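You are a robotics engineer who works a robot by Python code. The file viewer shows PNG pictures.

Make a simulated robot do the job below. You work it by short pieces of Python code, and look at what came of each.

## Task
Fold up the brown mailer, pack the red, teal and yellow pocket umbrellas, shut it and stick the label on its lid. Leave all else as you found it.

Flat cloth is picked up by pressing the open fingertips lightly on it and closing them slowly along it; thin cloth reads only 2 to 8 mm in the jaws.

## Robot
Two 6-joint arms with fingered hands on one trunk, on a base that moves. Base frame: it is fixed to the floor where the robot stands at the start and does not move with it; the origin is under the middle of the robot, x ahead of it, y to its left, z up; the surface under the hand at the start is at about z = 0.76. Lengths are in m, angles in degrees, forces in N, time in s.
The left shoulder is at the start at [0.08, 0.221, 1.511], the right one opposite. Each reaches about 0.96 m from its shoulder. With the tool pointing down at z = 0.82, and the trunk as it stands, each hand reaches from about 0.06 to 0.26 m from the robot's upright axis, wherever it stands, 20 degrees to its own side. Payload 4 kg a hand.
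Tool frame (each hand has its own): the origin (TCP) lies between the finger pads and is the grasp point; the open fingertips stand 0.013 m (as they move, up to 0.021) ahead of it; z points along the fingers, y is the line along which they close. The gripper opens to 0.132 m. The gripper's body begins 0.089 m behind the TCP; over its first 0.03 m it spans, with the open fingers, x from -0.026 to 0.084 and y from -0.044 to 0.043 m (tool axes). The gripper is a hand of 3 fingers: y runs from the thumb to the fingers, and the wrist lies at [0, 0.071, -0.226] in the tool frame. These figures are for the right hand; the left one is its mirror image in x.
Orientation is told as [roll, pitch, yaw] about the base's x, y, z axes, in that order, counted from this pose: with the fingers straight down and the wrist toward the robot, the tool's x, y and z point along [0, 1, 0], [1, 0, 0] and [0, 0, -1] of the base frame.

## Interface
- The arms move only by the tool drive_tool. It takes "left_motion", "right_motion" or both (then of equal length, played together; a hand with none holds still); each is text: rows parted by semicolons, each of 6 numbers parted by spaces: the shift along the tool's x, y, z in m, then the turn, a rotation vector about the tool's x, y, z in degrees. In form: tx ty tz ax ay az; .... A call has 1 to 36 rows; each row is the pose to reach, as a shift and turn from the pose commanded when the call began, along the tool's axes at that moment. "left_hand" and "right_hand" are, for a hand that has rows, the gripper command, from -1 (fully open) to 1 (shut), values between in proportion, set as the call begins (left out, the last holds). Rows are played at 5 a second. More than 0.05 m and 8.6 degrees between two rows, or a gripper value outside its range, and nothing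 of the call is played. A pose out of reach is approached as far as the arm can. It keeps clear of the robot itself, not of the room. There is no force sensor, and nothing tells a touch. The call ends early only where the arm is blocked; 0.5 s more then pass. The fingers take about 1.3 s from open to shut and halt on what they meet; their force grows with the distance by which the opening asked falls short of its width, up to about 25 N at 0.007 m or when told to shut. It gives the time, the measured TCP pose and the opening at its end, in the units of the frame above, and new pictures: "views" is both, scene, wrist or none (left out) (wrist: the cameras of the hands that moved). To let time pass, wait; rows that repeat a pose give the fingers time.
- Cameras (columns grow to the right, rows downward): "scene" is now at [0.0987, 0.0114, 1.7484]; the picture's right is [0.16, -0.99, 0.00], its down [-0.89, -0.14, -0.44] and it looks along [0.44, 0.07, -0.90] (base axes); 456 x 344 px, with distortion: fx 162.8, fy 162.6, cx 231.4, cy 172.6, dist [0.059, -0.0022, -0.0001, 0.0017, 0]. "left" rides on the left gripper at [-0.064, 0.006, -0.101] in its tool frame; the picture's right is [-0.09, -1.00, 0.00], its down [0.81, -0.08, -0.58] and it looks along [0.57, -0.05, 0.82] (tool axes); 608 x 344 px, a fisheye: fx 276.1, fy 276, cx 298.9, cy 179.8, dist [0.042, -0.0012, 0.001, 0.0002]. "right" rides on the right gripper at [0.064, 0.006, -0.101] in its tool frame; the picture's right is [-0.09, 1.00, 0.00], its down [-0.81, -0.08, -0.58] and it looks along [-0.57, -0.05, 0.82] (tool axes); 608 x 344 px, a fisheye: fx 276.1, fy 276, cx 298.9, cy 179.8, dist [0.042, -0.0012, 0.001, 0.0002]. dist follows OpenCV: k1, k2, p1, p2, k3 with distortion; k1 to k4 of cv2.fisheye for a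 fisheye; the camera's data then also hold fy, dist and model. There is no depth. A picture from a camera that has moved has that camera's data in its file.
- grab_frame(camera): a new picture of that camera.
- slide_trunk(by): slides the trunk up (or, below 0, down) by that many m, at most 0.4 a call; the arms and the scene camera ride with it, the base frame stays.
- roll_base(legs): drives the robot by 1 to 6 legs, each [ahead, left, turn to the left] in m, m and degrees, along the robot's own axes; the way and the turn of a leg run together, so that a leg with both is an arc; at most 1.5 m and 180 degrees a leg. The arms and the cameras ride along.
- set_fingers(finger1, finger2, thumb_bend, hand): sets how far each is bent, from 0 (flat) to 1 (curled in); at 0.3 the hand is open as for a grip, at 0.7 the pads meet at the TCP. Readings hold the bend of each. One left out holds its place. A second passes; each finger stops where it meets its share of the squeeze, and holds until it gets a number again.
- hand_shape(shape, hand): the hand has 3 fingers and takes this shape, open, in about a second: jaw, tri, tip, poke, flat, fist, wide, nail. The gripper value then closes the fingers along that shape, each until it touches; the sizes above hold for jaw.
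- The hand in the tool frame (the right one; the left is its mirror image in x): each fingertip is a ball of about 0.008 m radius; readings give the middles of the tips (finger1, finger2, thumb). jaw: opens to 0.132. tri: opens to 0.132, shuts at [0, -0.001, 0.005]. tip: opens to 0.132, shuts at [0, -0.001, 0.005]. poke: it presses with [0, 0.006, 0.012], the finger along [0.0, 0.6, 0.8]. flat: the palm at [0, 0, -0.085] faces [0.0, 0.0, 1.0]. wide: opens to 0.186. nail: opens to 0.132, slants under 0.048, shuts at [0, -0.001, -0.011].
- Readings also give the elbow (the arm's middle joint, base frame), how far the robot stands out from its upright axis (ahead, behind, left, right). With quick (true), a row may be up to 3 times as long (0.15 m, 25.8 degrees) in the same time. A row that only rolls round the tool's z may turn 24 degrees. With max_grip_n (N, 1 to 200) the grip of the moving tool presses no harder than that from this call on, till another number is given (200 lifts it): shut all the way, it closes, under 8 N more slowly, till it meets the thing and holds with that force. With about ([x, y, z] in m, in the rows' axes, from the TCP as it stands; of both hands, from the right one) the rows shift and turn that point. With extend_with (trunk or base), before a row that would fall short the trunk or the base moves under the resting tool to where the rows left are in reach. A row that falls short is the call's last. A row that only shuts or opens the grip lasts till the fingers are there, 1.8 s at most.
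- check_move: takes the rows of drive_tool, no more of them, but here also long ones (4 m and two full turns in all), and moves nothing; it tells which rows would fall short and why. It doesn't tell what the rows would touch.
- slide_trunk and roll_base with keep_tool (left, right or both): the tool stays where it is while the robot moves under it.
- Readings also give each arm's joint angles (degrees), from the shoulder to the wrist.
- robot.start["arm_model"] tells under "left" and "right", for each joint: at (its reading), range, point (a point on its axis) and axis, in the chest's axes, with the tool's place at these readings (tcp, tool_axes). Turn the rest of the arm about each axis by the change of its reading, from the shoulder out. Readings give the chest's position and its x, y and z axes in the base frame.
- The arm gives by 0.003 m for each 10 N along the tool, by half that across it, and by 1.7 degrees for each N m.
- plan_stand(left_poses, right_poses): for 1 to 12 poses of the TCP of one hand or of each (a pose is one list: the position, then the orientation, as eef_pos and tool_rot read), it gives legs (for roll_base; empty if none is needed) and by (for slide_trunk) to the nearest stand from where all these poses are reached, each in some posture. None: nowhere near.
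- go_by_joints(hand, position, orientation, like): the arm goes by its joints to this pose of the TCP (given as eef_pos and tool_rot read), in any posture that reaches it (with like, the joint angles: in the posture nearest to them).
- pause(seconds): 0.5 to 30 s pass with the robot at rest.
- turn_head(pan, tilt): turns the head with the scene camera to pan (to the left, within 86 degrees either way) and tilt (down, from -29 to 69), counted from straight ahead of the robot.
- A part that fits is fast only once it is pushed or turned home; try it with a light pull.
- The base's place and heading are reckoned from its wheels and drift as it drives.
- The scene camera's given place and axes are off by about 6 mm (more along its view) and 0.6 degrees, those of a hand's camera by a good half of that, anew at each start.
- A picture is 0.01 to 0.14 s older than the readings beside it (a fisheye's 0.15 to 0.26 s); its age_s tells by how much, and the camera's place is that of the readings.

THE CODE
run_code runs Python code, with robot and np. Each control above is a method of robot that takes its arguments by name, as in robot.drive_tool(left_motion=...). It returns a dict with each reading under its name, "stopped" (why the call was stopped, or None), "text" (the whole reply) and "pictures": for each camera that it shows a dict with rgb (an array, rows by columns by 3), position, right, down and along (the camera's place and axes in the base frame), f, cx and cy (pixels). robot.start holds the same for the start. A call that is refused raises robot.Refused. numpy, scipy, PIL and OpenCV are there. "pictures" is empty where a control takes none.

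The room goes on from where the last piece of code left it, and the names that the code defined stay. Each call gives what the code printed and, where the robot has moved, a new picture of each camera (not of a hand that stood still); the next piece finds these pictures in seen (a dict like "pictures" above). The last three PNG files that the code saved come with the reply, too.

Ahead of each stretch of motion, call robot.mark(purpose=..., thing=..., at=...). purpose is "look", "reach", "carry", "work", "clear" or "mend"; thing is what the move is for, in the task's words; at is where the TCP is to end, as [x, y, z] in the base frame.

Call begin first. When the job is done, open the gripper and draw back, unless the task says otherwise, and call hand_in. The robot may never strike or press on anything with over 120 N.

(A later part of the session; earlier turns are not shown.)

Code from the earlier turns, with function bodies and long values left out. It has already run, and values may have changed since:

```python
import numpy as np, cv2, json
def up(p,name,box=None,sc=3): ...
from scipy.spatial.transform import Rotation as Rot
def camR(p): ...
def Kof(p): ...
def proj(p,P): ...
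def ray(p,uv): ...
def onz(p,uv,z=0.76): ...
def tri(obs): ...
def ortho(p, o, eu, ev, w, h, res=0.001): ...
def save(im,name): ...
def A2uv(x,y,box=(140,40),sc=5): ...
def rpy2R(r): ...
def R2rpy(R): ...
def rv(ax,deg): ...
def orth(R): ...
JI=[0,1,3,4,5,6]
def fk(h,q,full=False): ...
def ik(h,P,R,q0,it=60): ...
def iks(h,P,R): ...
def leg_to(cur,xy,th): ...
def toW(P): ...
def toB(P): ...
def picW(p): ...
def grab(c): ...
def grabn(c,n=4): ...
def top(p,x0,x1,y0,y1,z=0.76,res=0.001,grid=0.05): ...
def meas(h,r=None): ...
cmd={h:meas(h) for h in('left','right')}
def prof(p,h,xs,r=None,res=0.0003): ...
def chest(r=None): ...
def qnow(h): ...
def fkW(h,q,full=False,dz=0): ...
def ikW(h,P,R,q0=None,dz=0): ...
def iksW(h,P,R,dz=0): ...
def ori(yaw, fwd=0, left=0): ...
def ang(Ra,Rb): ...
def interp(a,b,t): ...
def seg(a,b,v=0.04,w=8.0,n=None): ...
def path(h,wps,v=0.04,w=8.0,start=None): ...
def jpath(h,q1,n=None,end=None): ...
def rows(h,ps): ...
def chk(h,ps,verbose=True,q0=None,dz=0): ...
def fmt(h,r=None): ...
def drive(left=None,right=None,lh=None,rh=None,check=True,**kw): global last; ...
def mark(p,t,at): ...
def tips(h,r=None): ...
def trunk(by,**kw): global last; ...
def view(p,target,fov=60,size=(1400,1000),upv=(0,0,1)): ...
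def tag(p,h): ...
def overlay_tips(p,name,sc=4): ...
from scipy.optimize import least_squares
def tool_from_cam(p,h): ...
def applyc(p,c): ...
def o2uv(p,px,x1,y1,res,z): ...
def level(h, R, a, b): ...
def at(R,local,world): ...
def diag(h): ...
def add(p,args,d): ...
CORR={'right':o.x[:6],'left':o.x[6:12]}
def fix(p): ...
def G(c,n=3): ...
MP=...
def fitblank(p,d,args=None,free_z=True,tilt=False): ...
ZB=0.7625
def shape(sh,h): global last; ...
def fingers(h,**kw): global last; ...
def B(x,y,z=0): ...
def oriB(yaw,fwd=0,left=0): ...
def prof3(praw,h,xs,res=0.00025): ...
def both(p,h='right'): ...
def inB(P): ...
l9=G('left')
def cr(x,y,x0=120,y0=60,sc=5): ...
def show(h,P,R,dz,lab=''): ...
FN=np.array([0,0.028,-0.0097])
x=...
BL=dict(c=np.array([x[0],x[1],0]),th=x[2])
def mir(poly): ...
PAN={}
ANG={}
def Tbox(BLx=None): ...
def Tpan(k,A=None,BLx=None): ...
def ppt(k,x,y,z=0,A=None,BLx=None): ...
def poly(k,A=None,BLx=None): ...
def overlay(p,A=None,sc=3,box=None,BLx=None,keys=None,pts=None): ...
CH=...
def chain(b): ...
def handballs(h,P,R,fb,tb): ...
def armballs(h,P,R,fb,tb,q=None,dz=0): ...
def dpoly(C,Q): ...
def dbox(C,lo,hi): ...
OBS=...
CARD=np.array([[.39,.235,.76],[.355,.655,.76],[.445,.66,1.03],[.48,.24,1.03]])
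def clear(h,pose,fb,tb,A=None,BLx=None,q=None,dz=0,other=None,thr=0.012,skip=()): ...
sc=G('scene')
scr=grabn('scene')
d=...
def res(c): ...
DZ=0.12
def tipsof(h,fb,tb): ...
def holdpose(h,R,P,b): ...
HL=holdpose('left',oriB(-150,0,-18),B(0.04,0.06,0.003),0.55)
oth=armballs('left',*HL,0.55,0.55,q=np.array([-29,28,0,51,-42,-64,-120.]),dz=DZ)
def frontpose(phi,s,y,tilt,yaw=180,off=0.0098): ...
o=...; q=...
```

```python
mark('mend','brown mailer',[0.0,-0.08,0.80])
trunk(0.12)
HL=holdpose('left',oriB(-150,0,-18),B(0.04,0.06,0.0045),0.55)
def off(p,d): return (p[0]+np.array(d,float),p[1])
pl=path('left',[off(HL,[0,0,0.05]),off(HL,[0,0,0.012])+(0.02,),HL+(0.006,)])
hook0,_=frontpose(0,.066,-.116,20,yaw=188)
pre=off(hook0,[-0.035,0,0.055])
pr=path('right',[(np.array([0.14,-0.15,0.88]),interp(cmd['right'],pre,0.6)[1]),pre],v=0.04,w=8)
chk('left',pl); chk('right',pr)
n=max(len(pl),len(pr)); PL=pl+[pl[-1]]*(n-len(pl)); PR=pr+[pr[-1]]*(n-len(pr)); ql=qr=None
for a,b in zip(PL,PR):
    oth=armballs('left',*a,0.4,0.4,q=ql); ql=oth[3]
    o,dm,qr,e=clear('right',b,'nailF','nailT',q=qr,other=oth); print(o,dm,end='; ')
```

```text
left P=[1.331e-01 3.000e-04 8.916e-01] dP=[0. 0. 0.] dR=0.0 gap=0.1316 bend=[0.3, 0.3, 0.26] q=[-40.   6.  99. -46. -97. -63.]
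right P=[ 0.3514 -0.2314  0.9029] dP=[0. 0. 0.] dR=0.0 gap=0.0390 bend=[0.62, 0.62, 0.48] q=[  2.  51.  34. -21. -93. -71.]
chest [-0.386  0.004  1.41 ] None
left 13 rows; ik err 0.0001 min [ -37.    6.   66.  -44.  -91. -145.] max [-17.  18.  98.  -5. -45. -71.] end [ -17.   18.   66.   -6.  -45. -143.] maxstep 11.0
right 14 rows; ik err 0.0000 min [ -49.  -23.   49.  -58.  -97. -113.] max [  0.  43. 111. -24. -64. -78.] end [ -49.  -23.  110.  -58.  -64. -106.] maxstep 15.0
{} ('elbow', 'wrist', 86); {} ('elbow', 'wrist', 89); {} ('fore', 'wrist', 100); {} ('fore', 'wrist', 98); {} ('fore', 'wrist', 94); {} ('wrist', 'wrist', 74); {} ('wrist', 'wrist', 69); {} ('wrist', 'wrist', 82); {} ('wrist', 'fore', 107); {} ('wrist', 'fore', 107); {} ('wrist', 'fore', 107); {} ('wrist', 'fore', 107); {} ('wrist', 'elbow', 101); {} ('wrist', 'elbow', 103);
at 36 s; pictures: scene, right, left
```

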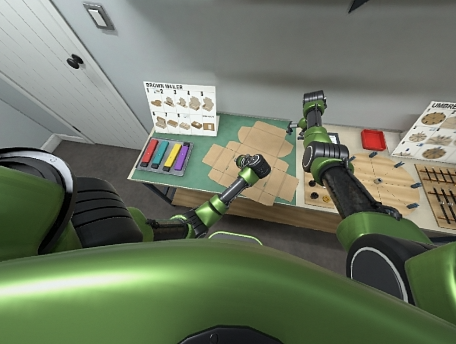

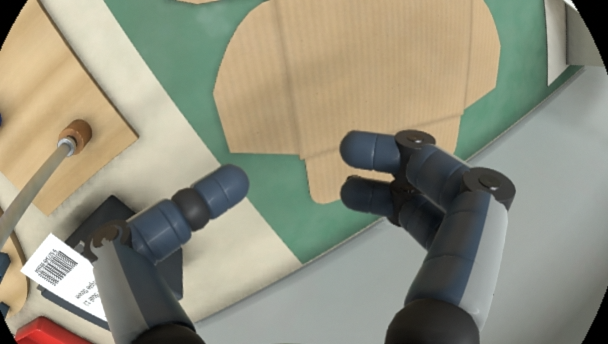

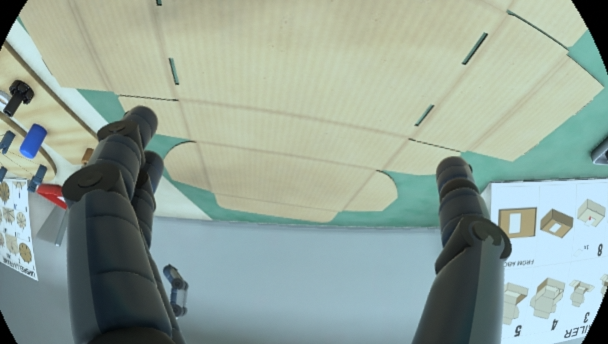

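```python
def sync(h):
    Pc,Rc=tool_from_cam(grab(h),h); Pm,Rm=meas(h)
    print('sync',h,((Pc-Pm)*1e3).round(1),round(ang(Rc,Rm),2))
    cmd[h]=((Pc+Pm)/2,orth(Rc+Rm))
sync('left'); sync('right')
pl=path('left',[off(HL,[0,0,0.05]),off(HL,[0,0,0.012])+(0.02,),HL+(0.006,)])
pr=path('right',[(np.array([0.14,-0.15,0.88]),interp(cmd['right'],pre,0.6)[1]),pre],v=0.04,w=8)
mark('reach','brown mailer',pre[0])
drive(pl,pr,lh=0.25)
diag('left'); diag('right')
fingers('right',thumb_bend=0.1)
r10=G('right'); save(overlay(r10),'a.png'); save(top(r10,-0.08,0.2,-0.2,0.15,z=ZB,res=0.0003),'b.png')
```

```text
sync left [-1.1 -0.4 -1.8] 0.19
sync right [0.1 3.4 1.9] 0.16
left P=[0.2257 0.0322 0.7795] dP=[ 1.5 -0.5  6.5] dR=1.0 gap=0.0485 bend=[0.55, 0.55, 0.56] q=[ -17.   18.   67.   -6.  -46. -143.]
right P=[-0.0214 -0.0761  0.8097] dP=[-1.8  0.6  1.6] dR=0.5 gap=0.0390 bend=[0.62, 0.62, 0.48] q=[ -50.  -23.  110.  -58.  -64. -105.]
left cmd [0.2242 0.0326 0.773 ] read [ 1.5 -0.5  6.5] cam [ 0.4 -0.7  4. ] fk [-0.   0.4  8.9] tips [[-0.0128, 0.0331, 0.0052], [0.0116, 0.0334, 0.0049], [-0.0004, -0.0327, 0.0038]] chest [-0.3892  0.0053  1.4113]
right cmd [-0.0197 -0.0768  0.8081] read [-1.8  0.6  1.6] cam [0.1 2.1 2.1] fk [-3.2  1.9  3. ] tips [[0.0122, 0.0279, -0.0095], [-0.012, 0.028, -0.01], [0.0001, -0.028, -0.0124]] chest [-0.3892  0.0053  1.4113]
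right P=[-0.0209 -0.0761  0.8097] dP=[-1.2  0.7  1.6] dR=0.6 gap=0.1066 bend=[0.62, 0.62, 0.03] q=[ -49.  -23.  110.  -58.  -64. -105.] [[0.0122, 0.0279, -0.0095], [-0.012, 0.028, -0.01], [-0.0004, -0.0931, -0.0063]] None
at 41 s; pictures: scene, right, left, a.png, b.png
```

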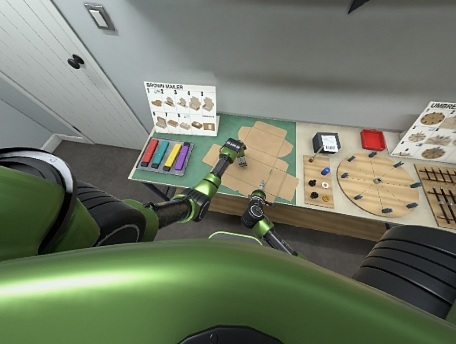

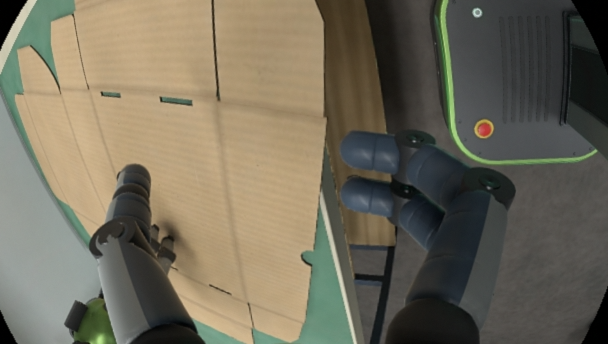

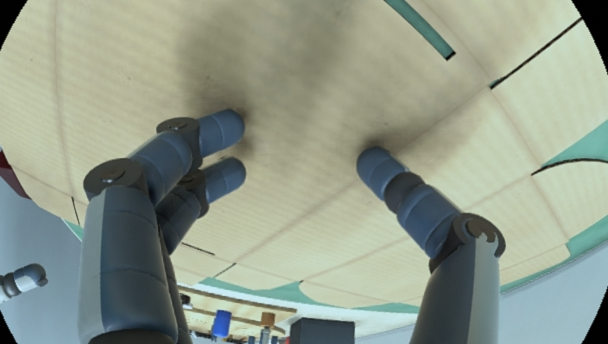

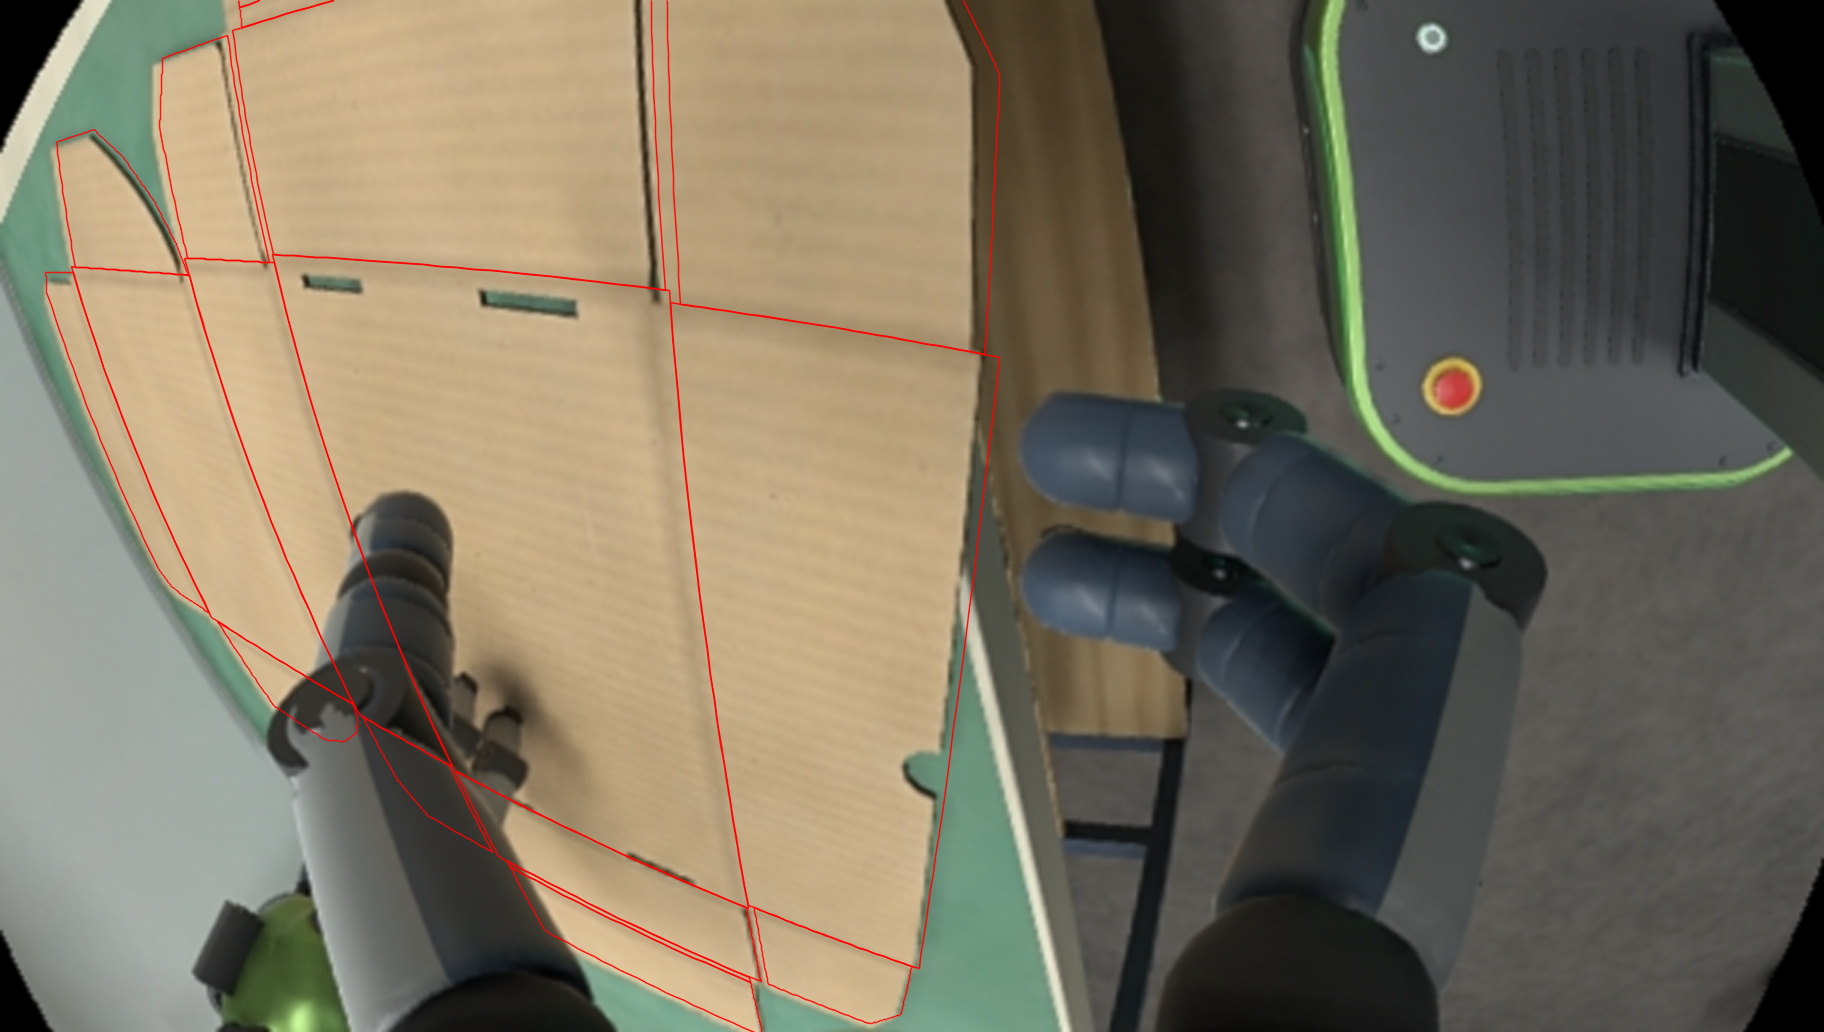

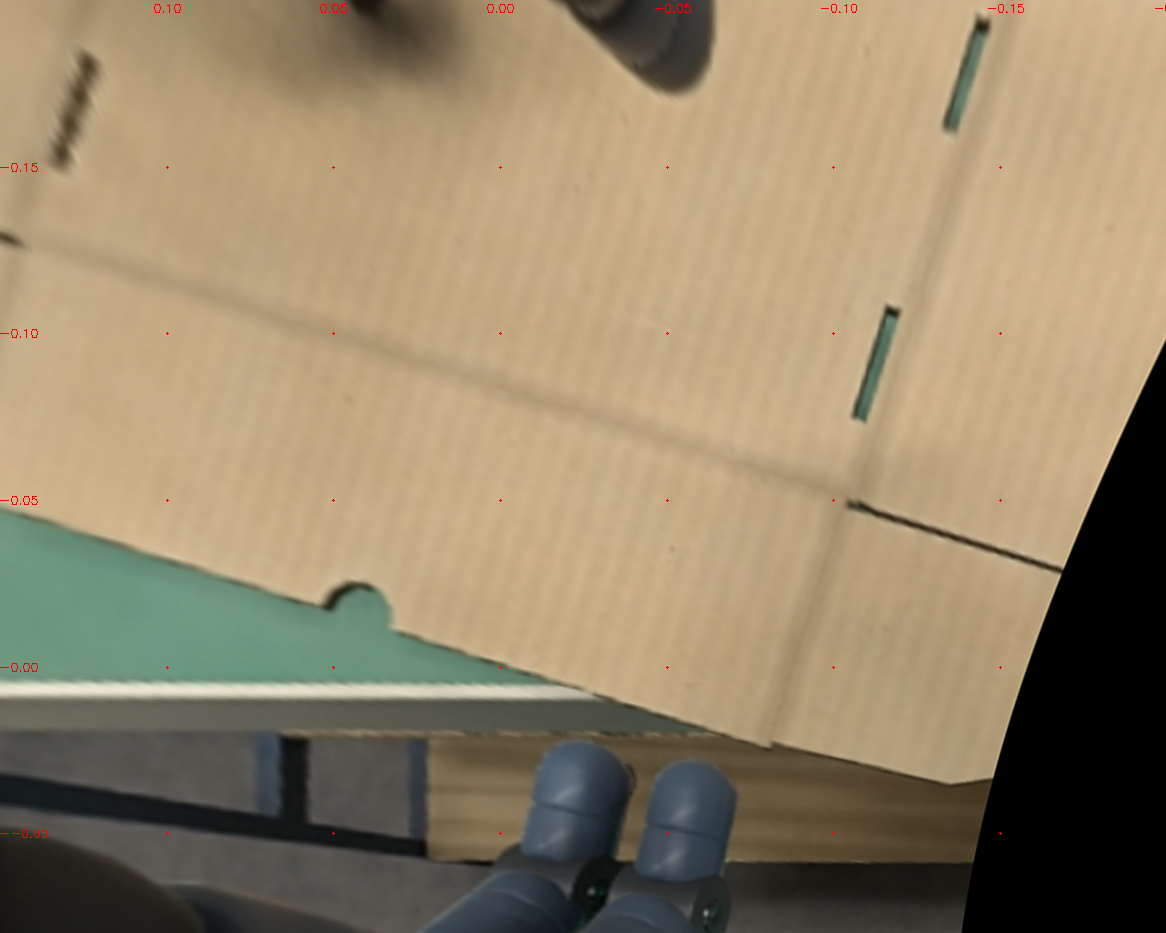

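```python
x=fitblank(r10,dict(sFRr=(893,309),sFRf=(859,420),sBRf=(949,132),sBRr=(984,18),slitFR=(848,503),sFLr=(90,55),sFLf=(59,167),slitFL=(23,245)),(.2,.15,.0003,ZB),tilt=True)
BL=dict(c=np.array([x[0],x[1],0]),th=x[2])
print(inB([0.2-747*.0003,.15-772*.0003,ZB]),inB([0.2-628*.0003,.15-392*.0003,ZB]))
bias={'left':np.zeros(3),'right':np.zeros(3)}
def setbias(h):
    bias[h]=tool_from_cam(grab(h),h)[0]-cmd[h][0]; print('bias',h,(bias[h]*1e3).round(1))
def Wp(h,wps): return [(np.asarray(w[0])-bias[h],)+tuple(w[1:]) for w in wps]
setbias('right')
Rk=ori(177,20)
w=[at(Rk,FN,[-0.046,-0.088,0.749])+(0.025,),at(Rk,FN,[-0.0188,-0.088,0.748])+(0.012,),at(Rk,FN,[-0.0185,-0.088,0.764])+(0.008,),at(Rk,FN,[-0.012,-0.086,0.7715])+(0.008,)]
w+=[frontpose(25,.062,-.118,20,yaw=190)[0]+(0.01,),frontpose(35,.058,-.105,18,yaw=185)[0]+(0.012,)]
pr=path('right',Wp('right',w),w=6); chk('right',pr)
for p in w: print((p[0]+p[1]@FN).round(4))
mark('work','brown mailer',pr[-1][0])
drive(right=pr); diag('right')
r11=G('right'); save(overlay(r11,dict(front=35)),'a.png')
```

```text
fit [ 1.68500e-01 -7.80000e-03 -1.73773e+01  7.64400e-01  3.00000e-04
 -1.60000e-03] rms 0.28
[-0.16179044 -0.12793386  0.        ] [-0.16176741 -0.00847471  0.        ]
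bias right [-1.1  1.4  2.8]
right 15 rows; ik err 0.0001 min [ -46.  -25.   98.  -60.  -57. -112.] max [ -34.  -15.  107.  -54.  -39. -101.] end [ -39.  -15.  101.  -54.  -57. -110.] maxstep 7.0
[-0.046 -0.088  0.749]
[-0.0188 -0.088   0.748 ]
[-0.0185 -0.088   0.764 ]
[-0.012  -0.086   0.7715]
[-0.0064 -0.0767  0.7798]
[ 0.0044 -0.0665  0.7877]
right P=[ 0.0318 -0.0751  0.7822] dP=[-2.7 -0.8 -2.1] dR=0.6 gap=0.1113 bend=[0.59, 0.6, 0.05] q=[ -40.  -16.  102.  -55.  -57. -108.]
right cmd [ 0.0344 -0.0743  0.7843] read [-2.7 -0.8 -2.1] cam [-0.9 -0.6 -0.3] fk [-4.7 -0.6 -1.2] tips [[0.0111, 0.0313, -0.0086], [-0.0121, 0.0309, -0.0102], [0.0001, -0.0954, -0.0077]] chest [-0.3893  0.0037  1.41  ]
at 45 s; pictures: scene, right, left, a.png
```

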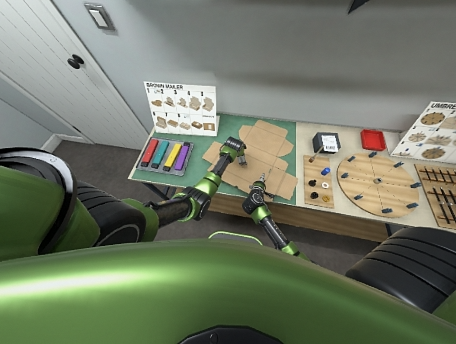

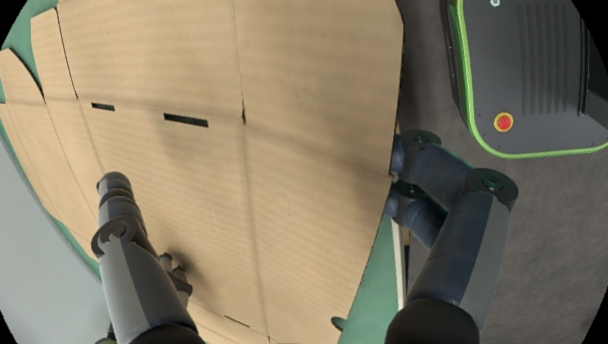

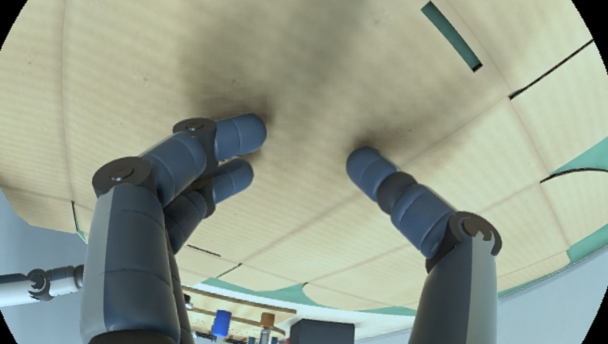

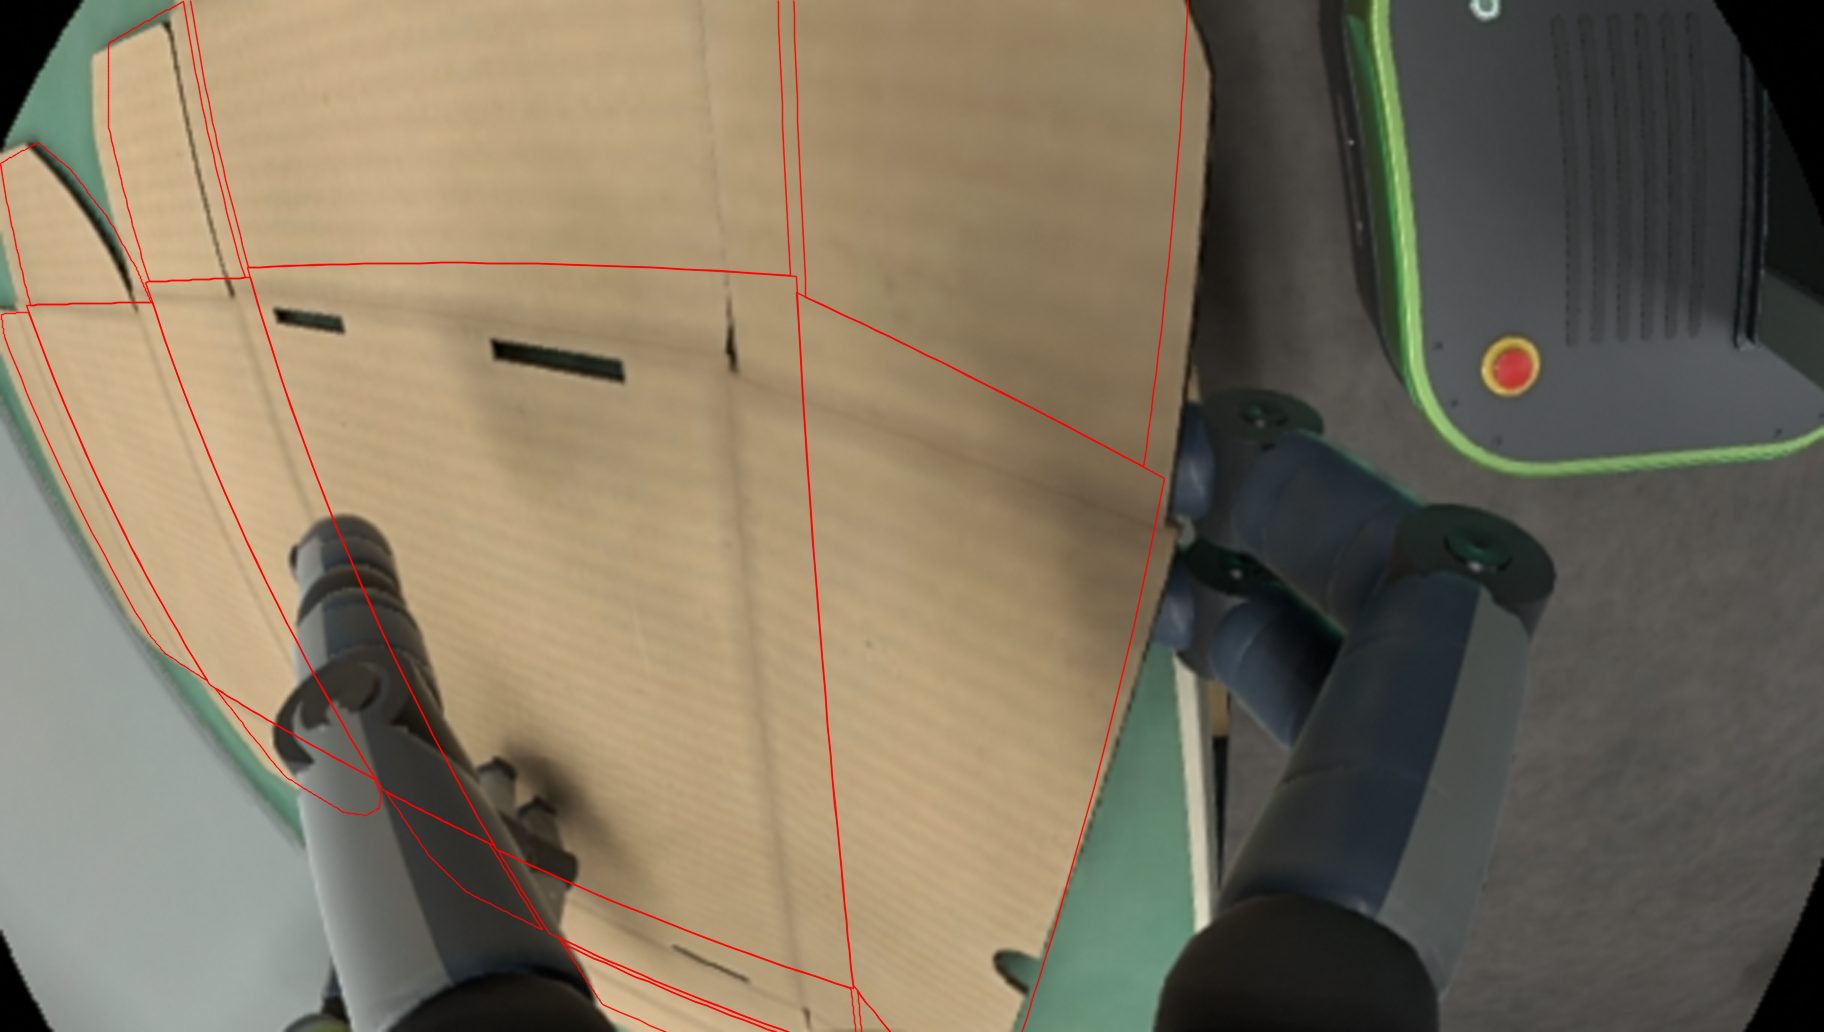

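```python
print(fmt('left')); diag('left')
def fitbox(obs,free=(),tilt=True,A0=None,BL0=None,sig=0.3,setit=False):
    # obs: list of (picture, panel, (x,y) flat, uv)
    A0=dict(ANG if A0 is None else A0); b0=BL0 or BL
    def un(x):
        b=dict(c=np.array([x[0],x[1],x[3]]),th=x[2],R=Rot.from_rotvec([x[4],x[5],0]).as_matrix()); A=dict(A0); A.update(zip(free,x[6:])); return b,A
    def res(x):
        b,A=un(x); r=[(proj(p,ppt(k,*xy,0,A,b))-np.array(uv))/(1.0 if p['model']=='fisheye' else 0.7) for p,k,xy,uv in obs]
        r.append([(x[0]-b0['c'][0])/0.03,(x[1]-b0['c'][1])/0.03,(x[2]-b0['th'])/10,x[3]/(0.05 if tilt else 0.0015),x[4]/(sig if tilt else 0.004),x[5]/(sig if tilt else 0.004)])
        r.append([(x[6+i]-A0.get(k,0))/60 for i,k in enumerate(free)])
        return np.concatenate(r)
    o=least_squares(res,np.r_[b0['c'][0],b0['c'][1],b0['th'],0,0,0,[A0.get(k,0) for k in free]],x_scale=np.r_[.01,.01,2,.01,.03,.03,[5]*len(free)])
    b,A=un(o.x); print('c',b['c'].round(4),'th %.1f'%b['th'],'tilt',np.degrees(o.x[4:6]).round(1),{k:round(float(A[k]),1) for k in free},'res',np.abs(o.fun[:2*len(obs)].reshape(-1,2)).max(1).round(1))
    return b,A
def u3(x,y): return ((x+.5)/3-.5,(y+.5)/3-.5)
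ob=[(r11,'base',MP['sFRr'],u3(494,349)),(r11,'base',MP['sFRf'],u3(624,371)),(r11,'base',MP['sBRr'],u3(276,315)),(r11,'base',MP['sBRf'],u3(343,324)),(r11,'base',MP['slitFR'],u3(733,372)),(r11,'base',MP['slitBR'],u3(232,296)),
    (r11,'base',MP['sFLr'],u3(672,946)),(r11,'base',MP['sFLf'],u3(748,981)),(r11,'front',(-.162,-.128),u3(1178,527)),(r11,'front',(-.162,-.0095),u3(1040,957))]
b,A=fitbox(ob,['front'])
print(poly('base',A,b).round(4))
l11=G('left'); save(overlay(l11,A,BLx=b),'a.png')
```

```text
left P=[0.2261 0.0329 0.7823] dP=[1.9 0.3 9.3] dR=0.2 gap=0.0432 bend=[0.61, 0.57, 0.57] q=[ -17.   18.   67.   -6.  -46. -144.]
left cmd [0.2242 0.0326 0.773 ] read [1.9 0.3 9.3] cam [ 2.8 -1.4  6.5] fk [ 0.7 -1.2  9.3] tips [[-0.0118, 0.0241, 0.0024], [0.0125, 0.0295, 0.0049], [0.0001, -0.0301, 0.0035]] chest [-0.3893  0.0037  1.41  ]
c [ 0.1813 -0.004   0.0075] th -19.4 tilt [0.7 2.7] {'front': 12.5} res [0.3 0.2 0.3 0.  0.3 0.3 0.3 0.1 0.1 0.3]
[[ 0.0567 -0.0989  0.7747]
 [ 0.2187 -0.1562  0.7663]
 [ 0.306   0.0909  0.7653]
 [ 0.144   0.1481  0.7737]]
at 45 s; pictures: a.png
```

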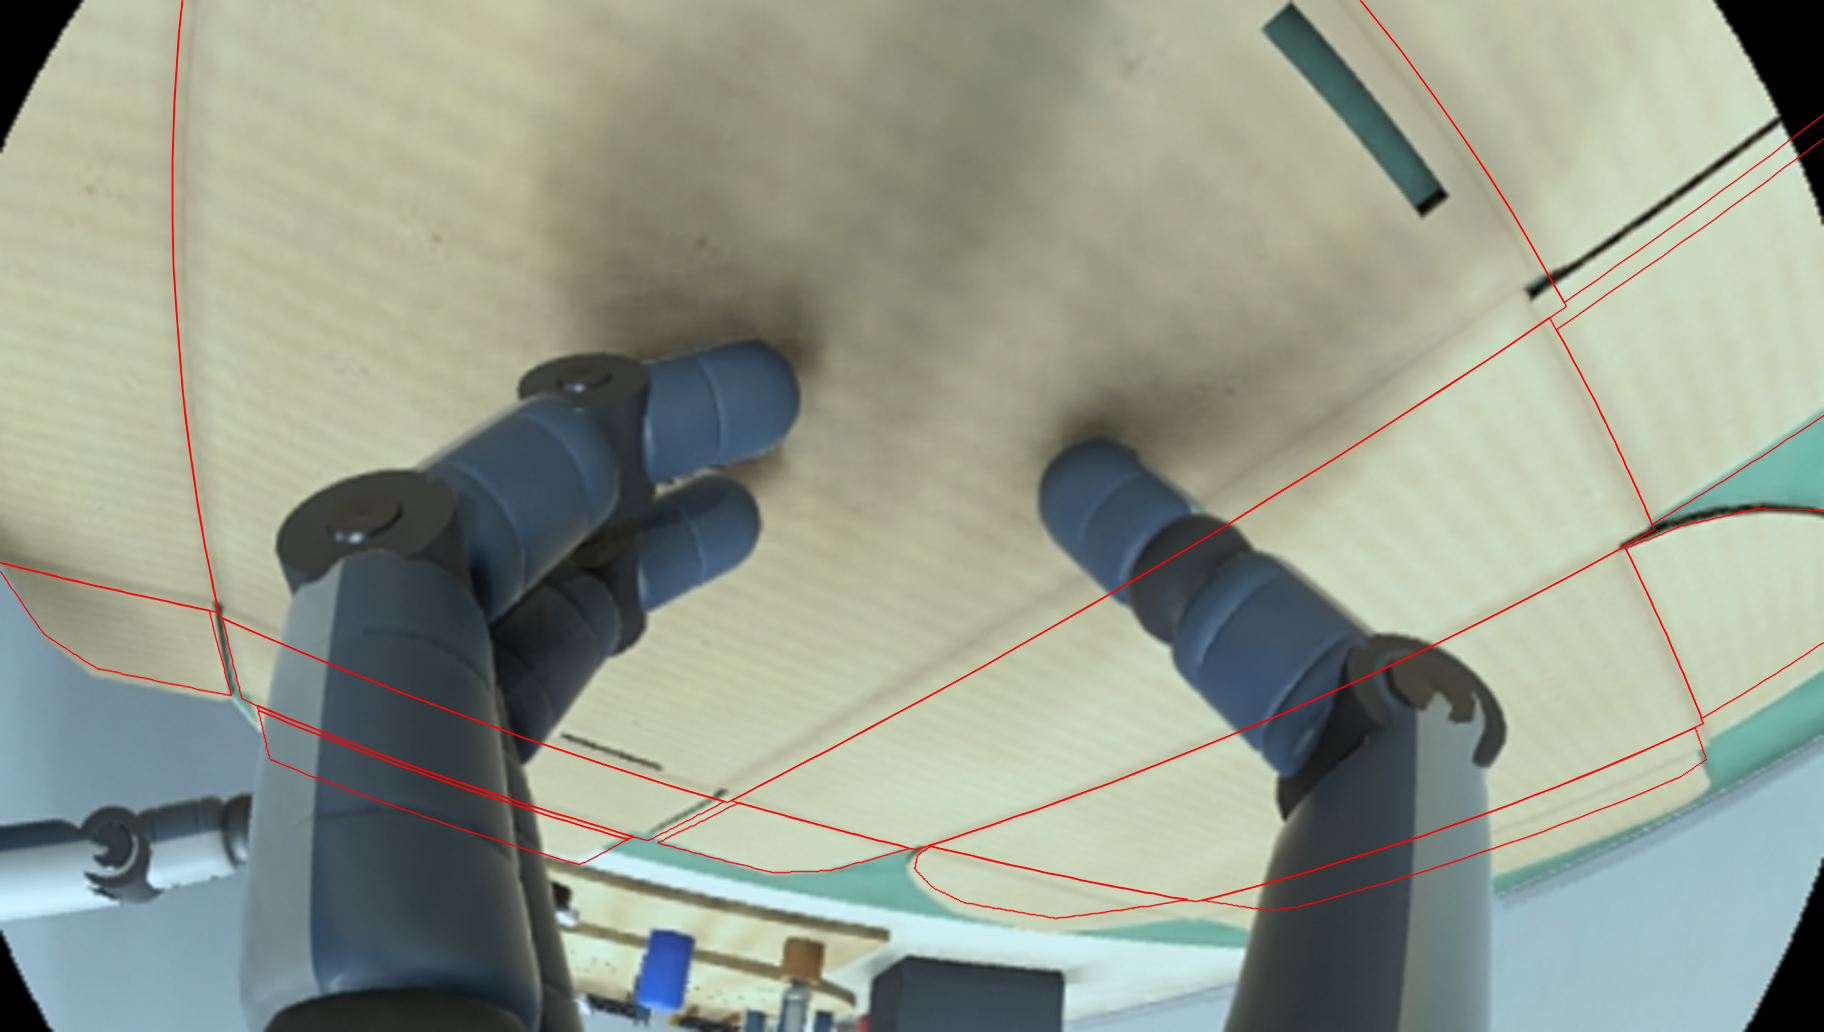

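```python
BL=dict(c=np.array([b['c'][0],b['c'][1],0.003]),th=b['th'])
bias['right']=np.array([0.0,0.001,0.002])
pl=path('left',[off(cmd['left'],[0,0,-0.006])],v=0.003)
w=[frontpose(40,.062,-.108,18,yaw=185,off=0.008)[0]+(0.008,),frontpose(52,.062,-.100,16,yaw=183,off=0.008)[0]+(0.008,),frontpose(64,.062,-.09,14,yaw=180,off=0.008)[0]+(0.008,)]
pr=[cmd['right']]+path('right',Wp('right',w),w=6); chk('right',pr)
for p in [cmd['right']]+w: print((p[0]+p[1]@FN).round(4))
mark('work','brown mailer',pr[-1][0])
drive(pl,pr); diag('right'); diag('left')
r12=G('right'); save(overlay(r12,dict(front=60)),'a.png')
```

```text
right 8 rows; ik err 0.0001 min [ -40.  -15.  101.  -54.  -66. -114.] max [ -37.   -8.  102.  -48.  -57. -110.] end [ -37.   -8.  102.  -48.  -66. -114.] maxstep 2.0
[ 0.0055 -0.0678  0.785 ]
[ 0.0147 -0.0597  0.7992]
[ 0.025  -0.0549  0.8094]
[ 0.0379 -0.0488  0.8177]
left P=[0.229  0.0319 0.7796] dP=[ 4.8 -0.7 12.6] dR=1.2 gap=0.0449 bend=[0.6, 0.56, 0.56] q=[ -17.   18.   67.   -6.  -45. -143.]
right P=[ 0.0622 -0.0603  0.8115] dP=[-3.5 -0.6 -1.6] dR=0.3 gap=0.1113 bend=[0.59, 0.59, 0.05] q=[ -37.   -9.  102.  -48.  -66. -113.]
right cmd [ 0.0657 -0.0596  0.8131] read [-3.5 -0.6 -1.6] cam [-1.6  0.3 -1. ] fk [-5.6 -0.7 -0.1] tips [[0.0111, 0.0313, -0.0086], [-0.0121, 0.0309, -0.0102], [0.0001, -0.0954, -0.0077]] chest [-0.3909  0.0047  1.4108]
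left cmd [0.2242 0.0326 0.767 ] read [ 4.8 -0.7 12.6] cam [ 5.1  0.8 11.1] fk [ 2.5 -0.4 14.7] tips [[-0.0123, 0.0254, 0.0018], [0.0116, 0.0318, 0.0042], [0.0002, -0.0288, 0.0034]] chest [-0.3909  0.0047  1.4108]
at 47 s; pictures: scene, right, a.png
```

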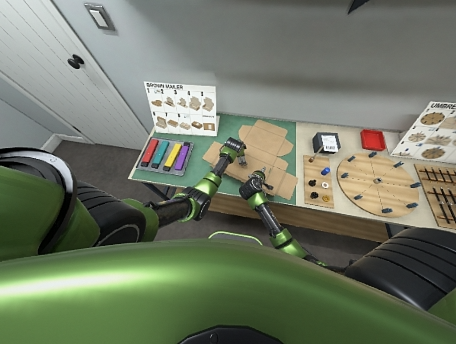

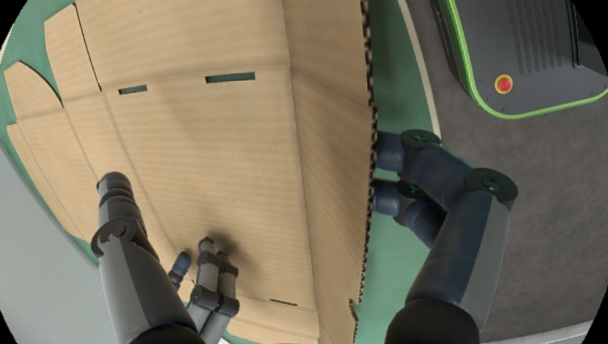

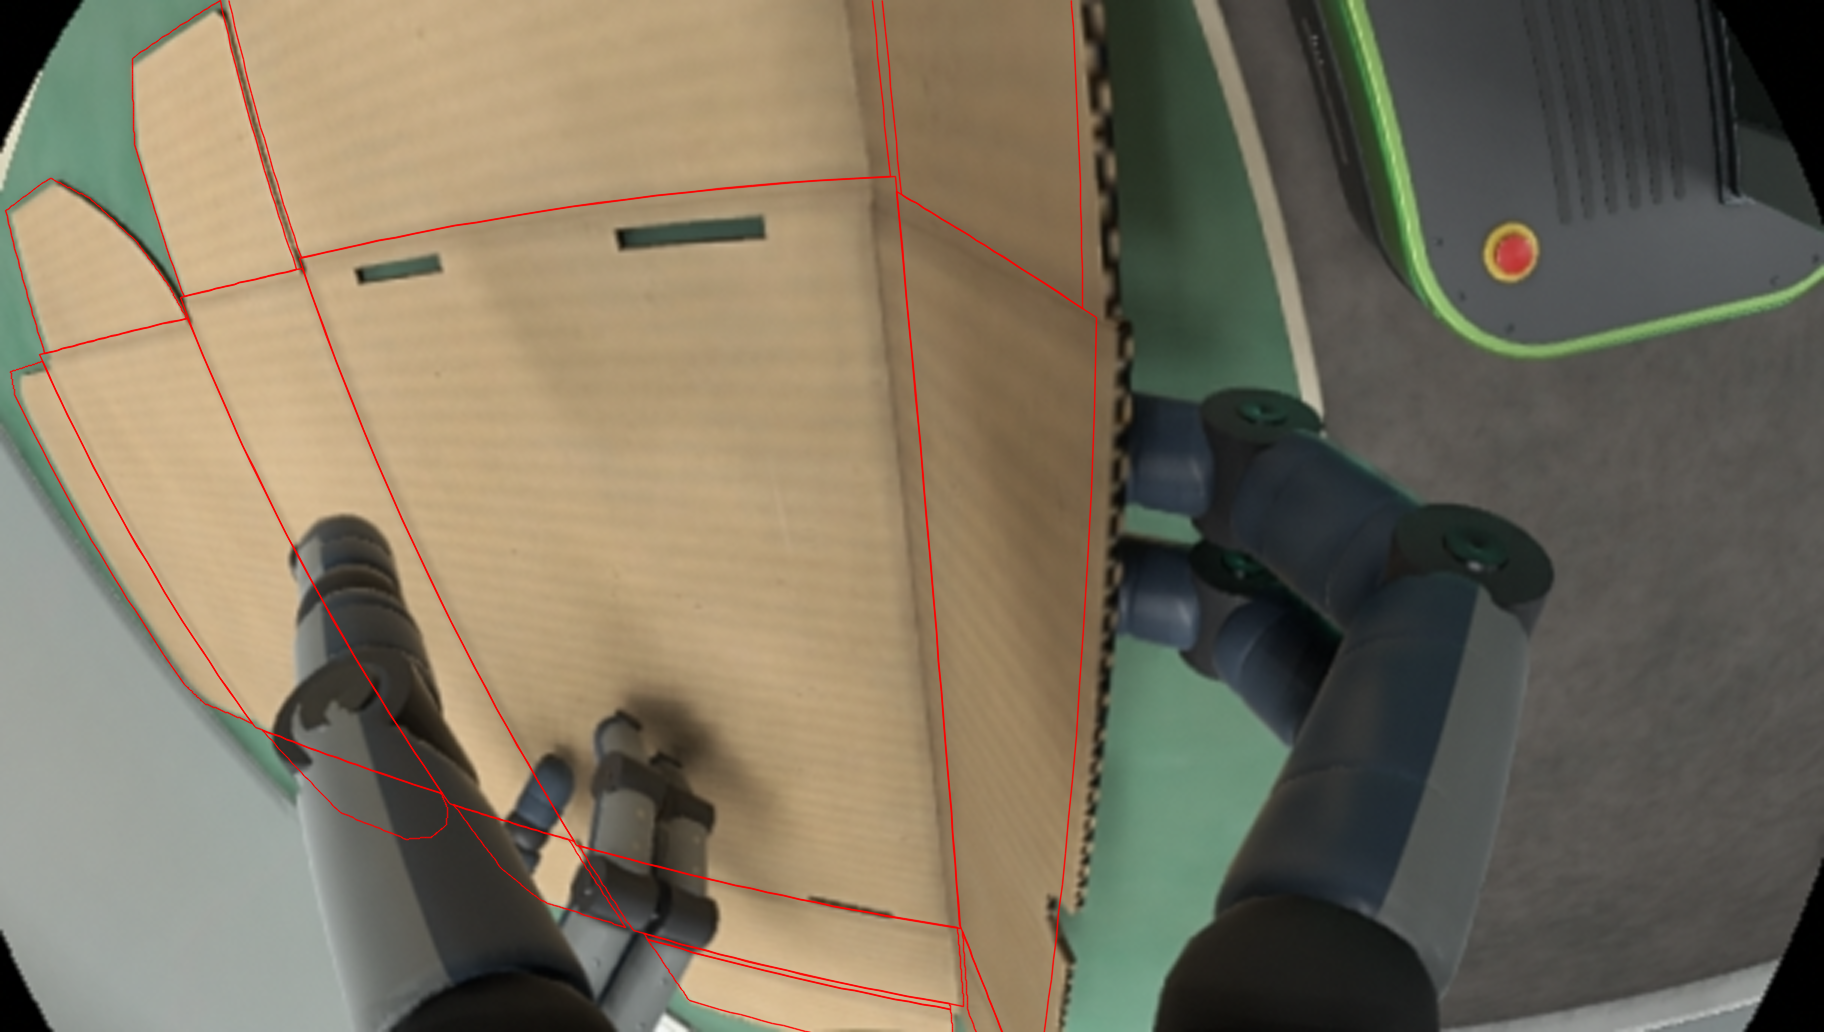

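```python
BL['c'][2]=0.001
oth=armballs('left',*meas('left'),0.58,0.56)
w=[]; q=None
for phi,y,t in[(78,-.075,13),(92,-.06,12),(104,-.052,12),(115,-.05,12),(124,-.05,12)]:
    p,A=frontpose(phi,.061,y,t,off=0.0095); w.append(p+(0.012,)); o,dm,q,e=clear('right',p,'nailF',0.05,A,q=q,other=oth); print(phi,o,dm,clear('left',meas('left'),0.58,0.56,A,skip=('base','table','back'))[0])
pr=path('right',Wp('right',w),w=6); chk('right',pr)
mark('work','brown mailer',pr[-1][0])
drive(right=pr); diag('right'); diag('left')
r13=G('right'); save(overlay(r13,dict(front=120)),'a.png')
l13=G('left'); save(overlay(l13,dict(front=120)),'b.png')
```

```text
78 {'front:f2t': 1, 'front:f1t': 1} ('wrist', 'fore', 48) {}
92 {'front:f2t': 1, 'front:f1t': 2} ('wrist', 'fore', 34) {}
104 {'front:f2t': 2, 'front:f1t': 2} ('wrist', 'fore', 27) {}
115 {'front:f2t': 2, 'front:f1t': 2} ('wrist', 'fore', 26) {}
124 {'front:f2t': 1, 'front:f1t': 1} ('wrist', 'fore', 25) {'front:f1p': 11}
right 9 rows; ik err 0.0001 min [ -36.   -7.   90.  -47.  -66. -119.] max [ -31.    3.  100.  -44.  -63. -115.] end [ -31.    3.   90.  -44.  -63. -119.] maxstep 3.0
right P=[ 0.1325 -0.0417  0.8134] dP=[-3.6  0.4 -0.3] dR=0.3 gap=0.1114 bend=[0.6, 0.6, 0.06] q=[ -32.    2.   92.  -44.  -64. -119.]
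right cmd [ 0.1361 -0.0421  0.8137] read [-3.6  0.4 -0.3] cam [-1.9  1.7  2.6] fk [-5.6  0.2  2.8] tips [[0.0111, 0.0313, -0.0086], [-0.0116, 0.0303, -0.0094], [0.0001, -0.0954, -0.0077]] chest [-0.3905  0.0051  1.4108]
left cmd [0.2242 0.0326 0.767 ] read [ 4.7 -1.4 11.5] cam [ 4.7 -1.2  9.2] fk [ 3.2 -0.2 14.2] tips [[-0.0119, 0.0258, 0.0026], [0.0116, 0.0318, 0.0042], [0.0002, -0.0288, 0.0034]] chest [-0.3905  0.0051  1.4108]
at 50 s; pictures: scene, right, a.png, b.png
```

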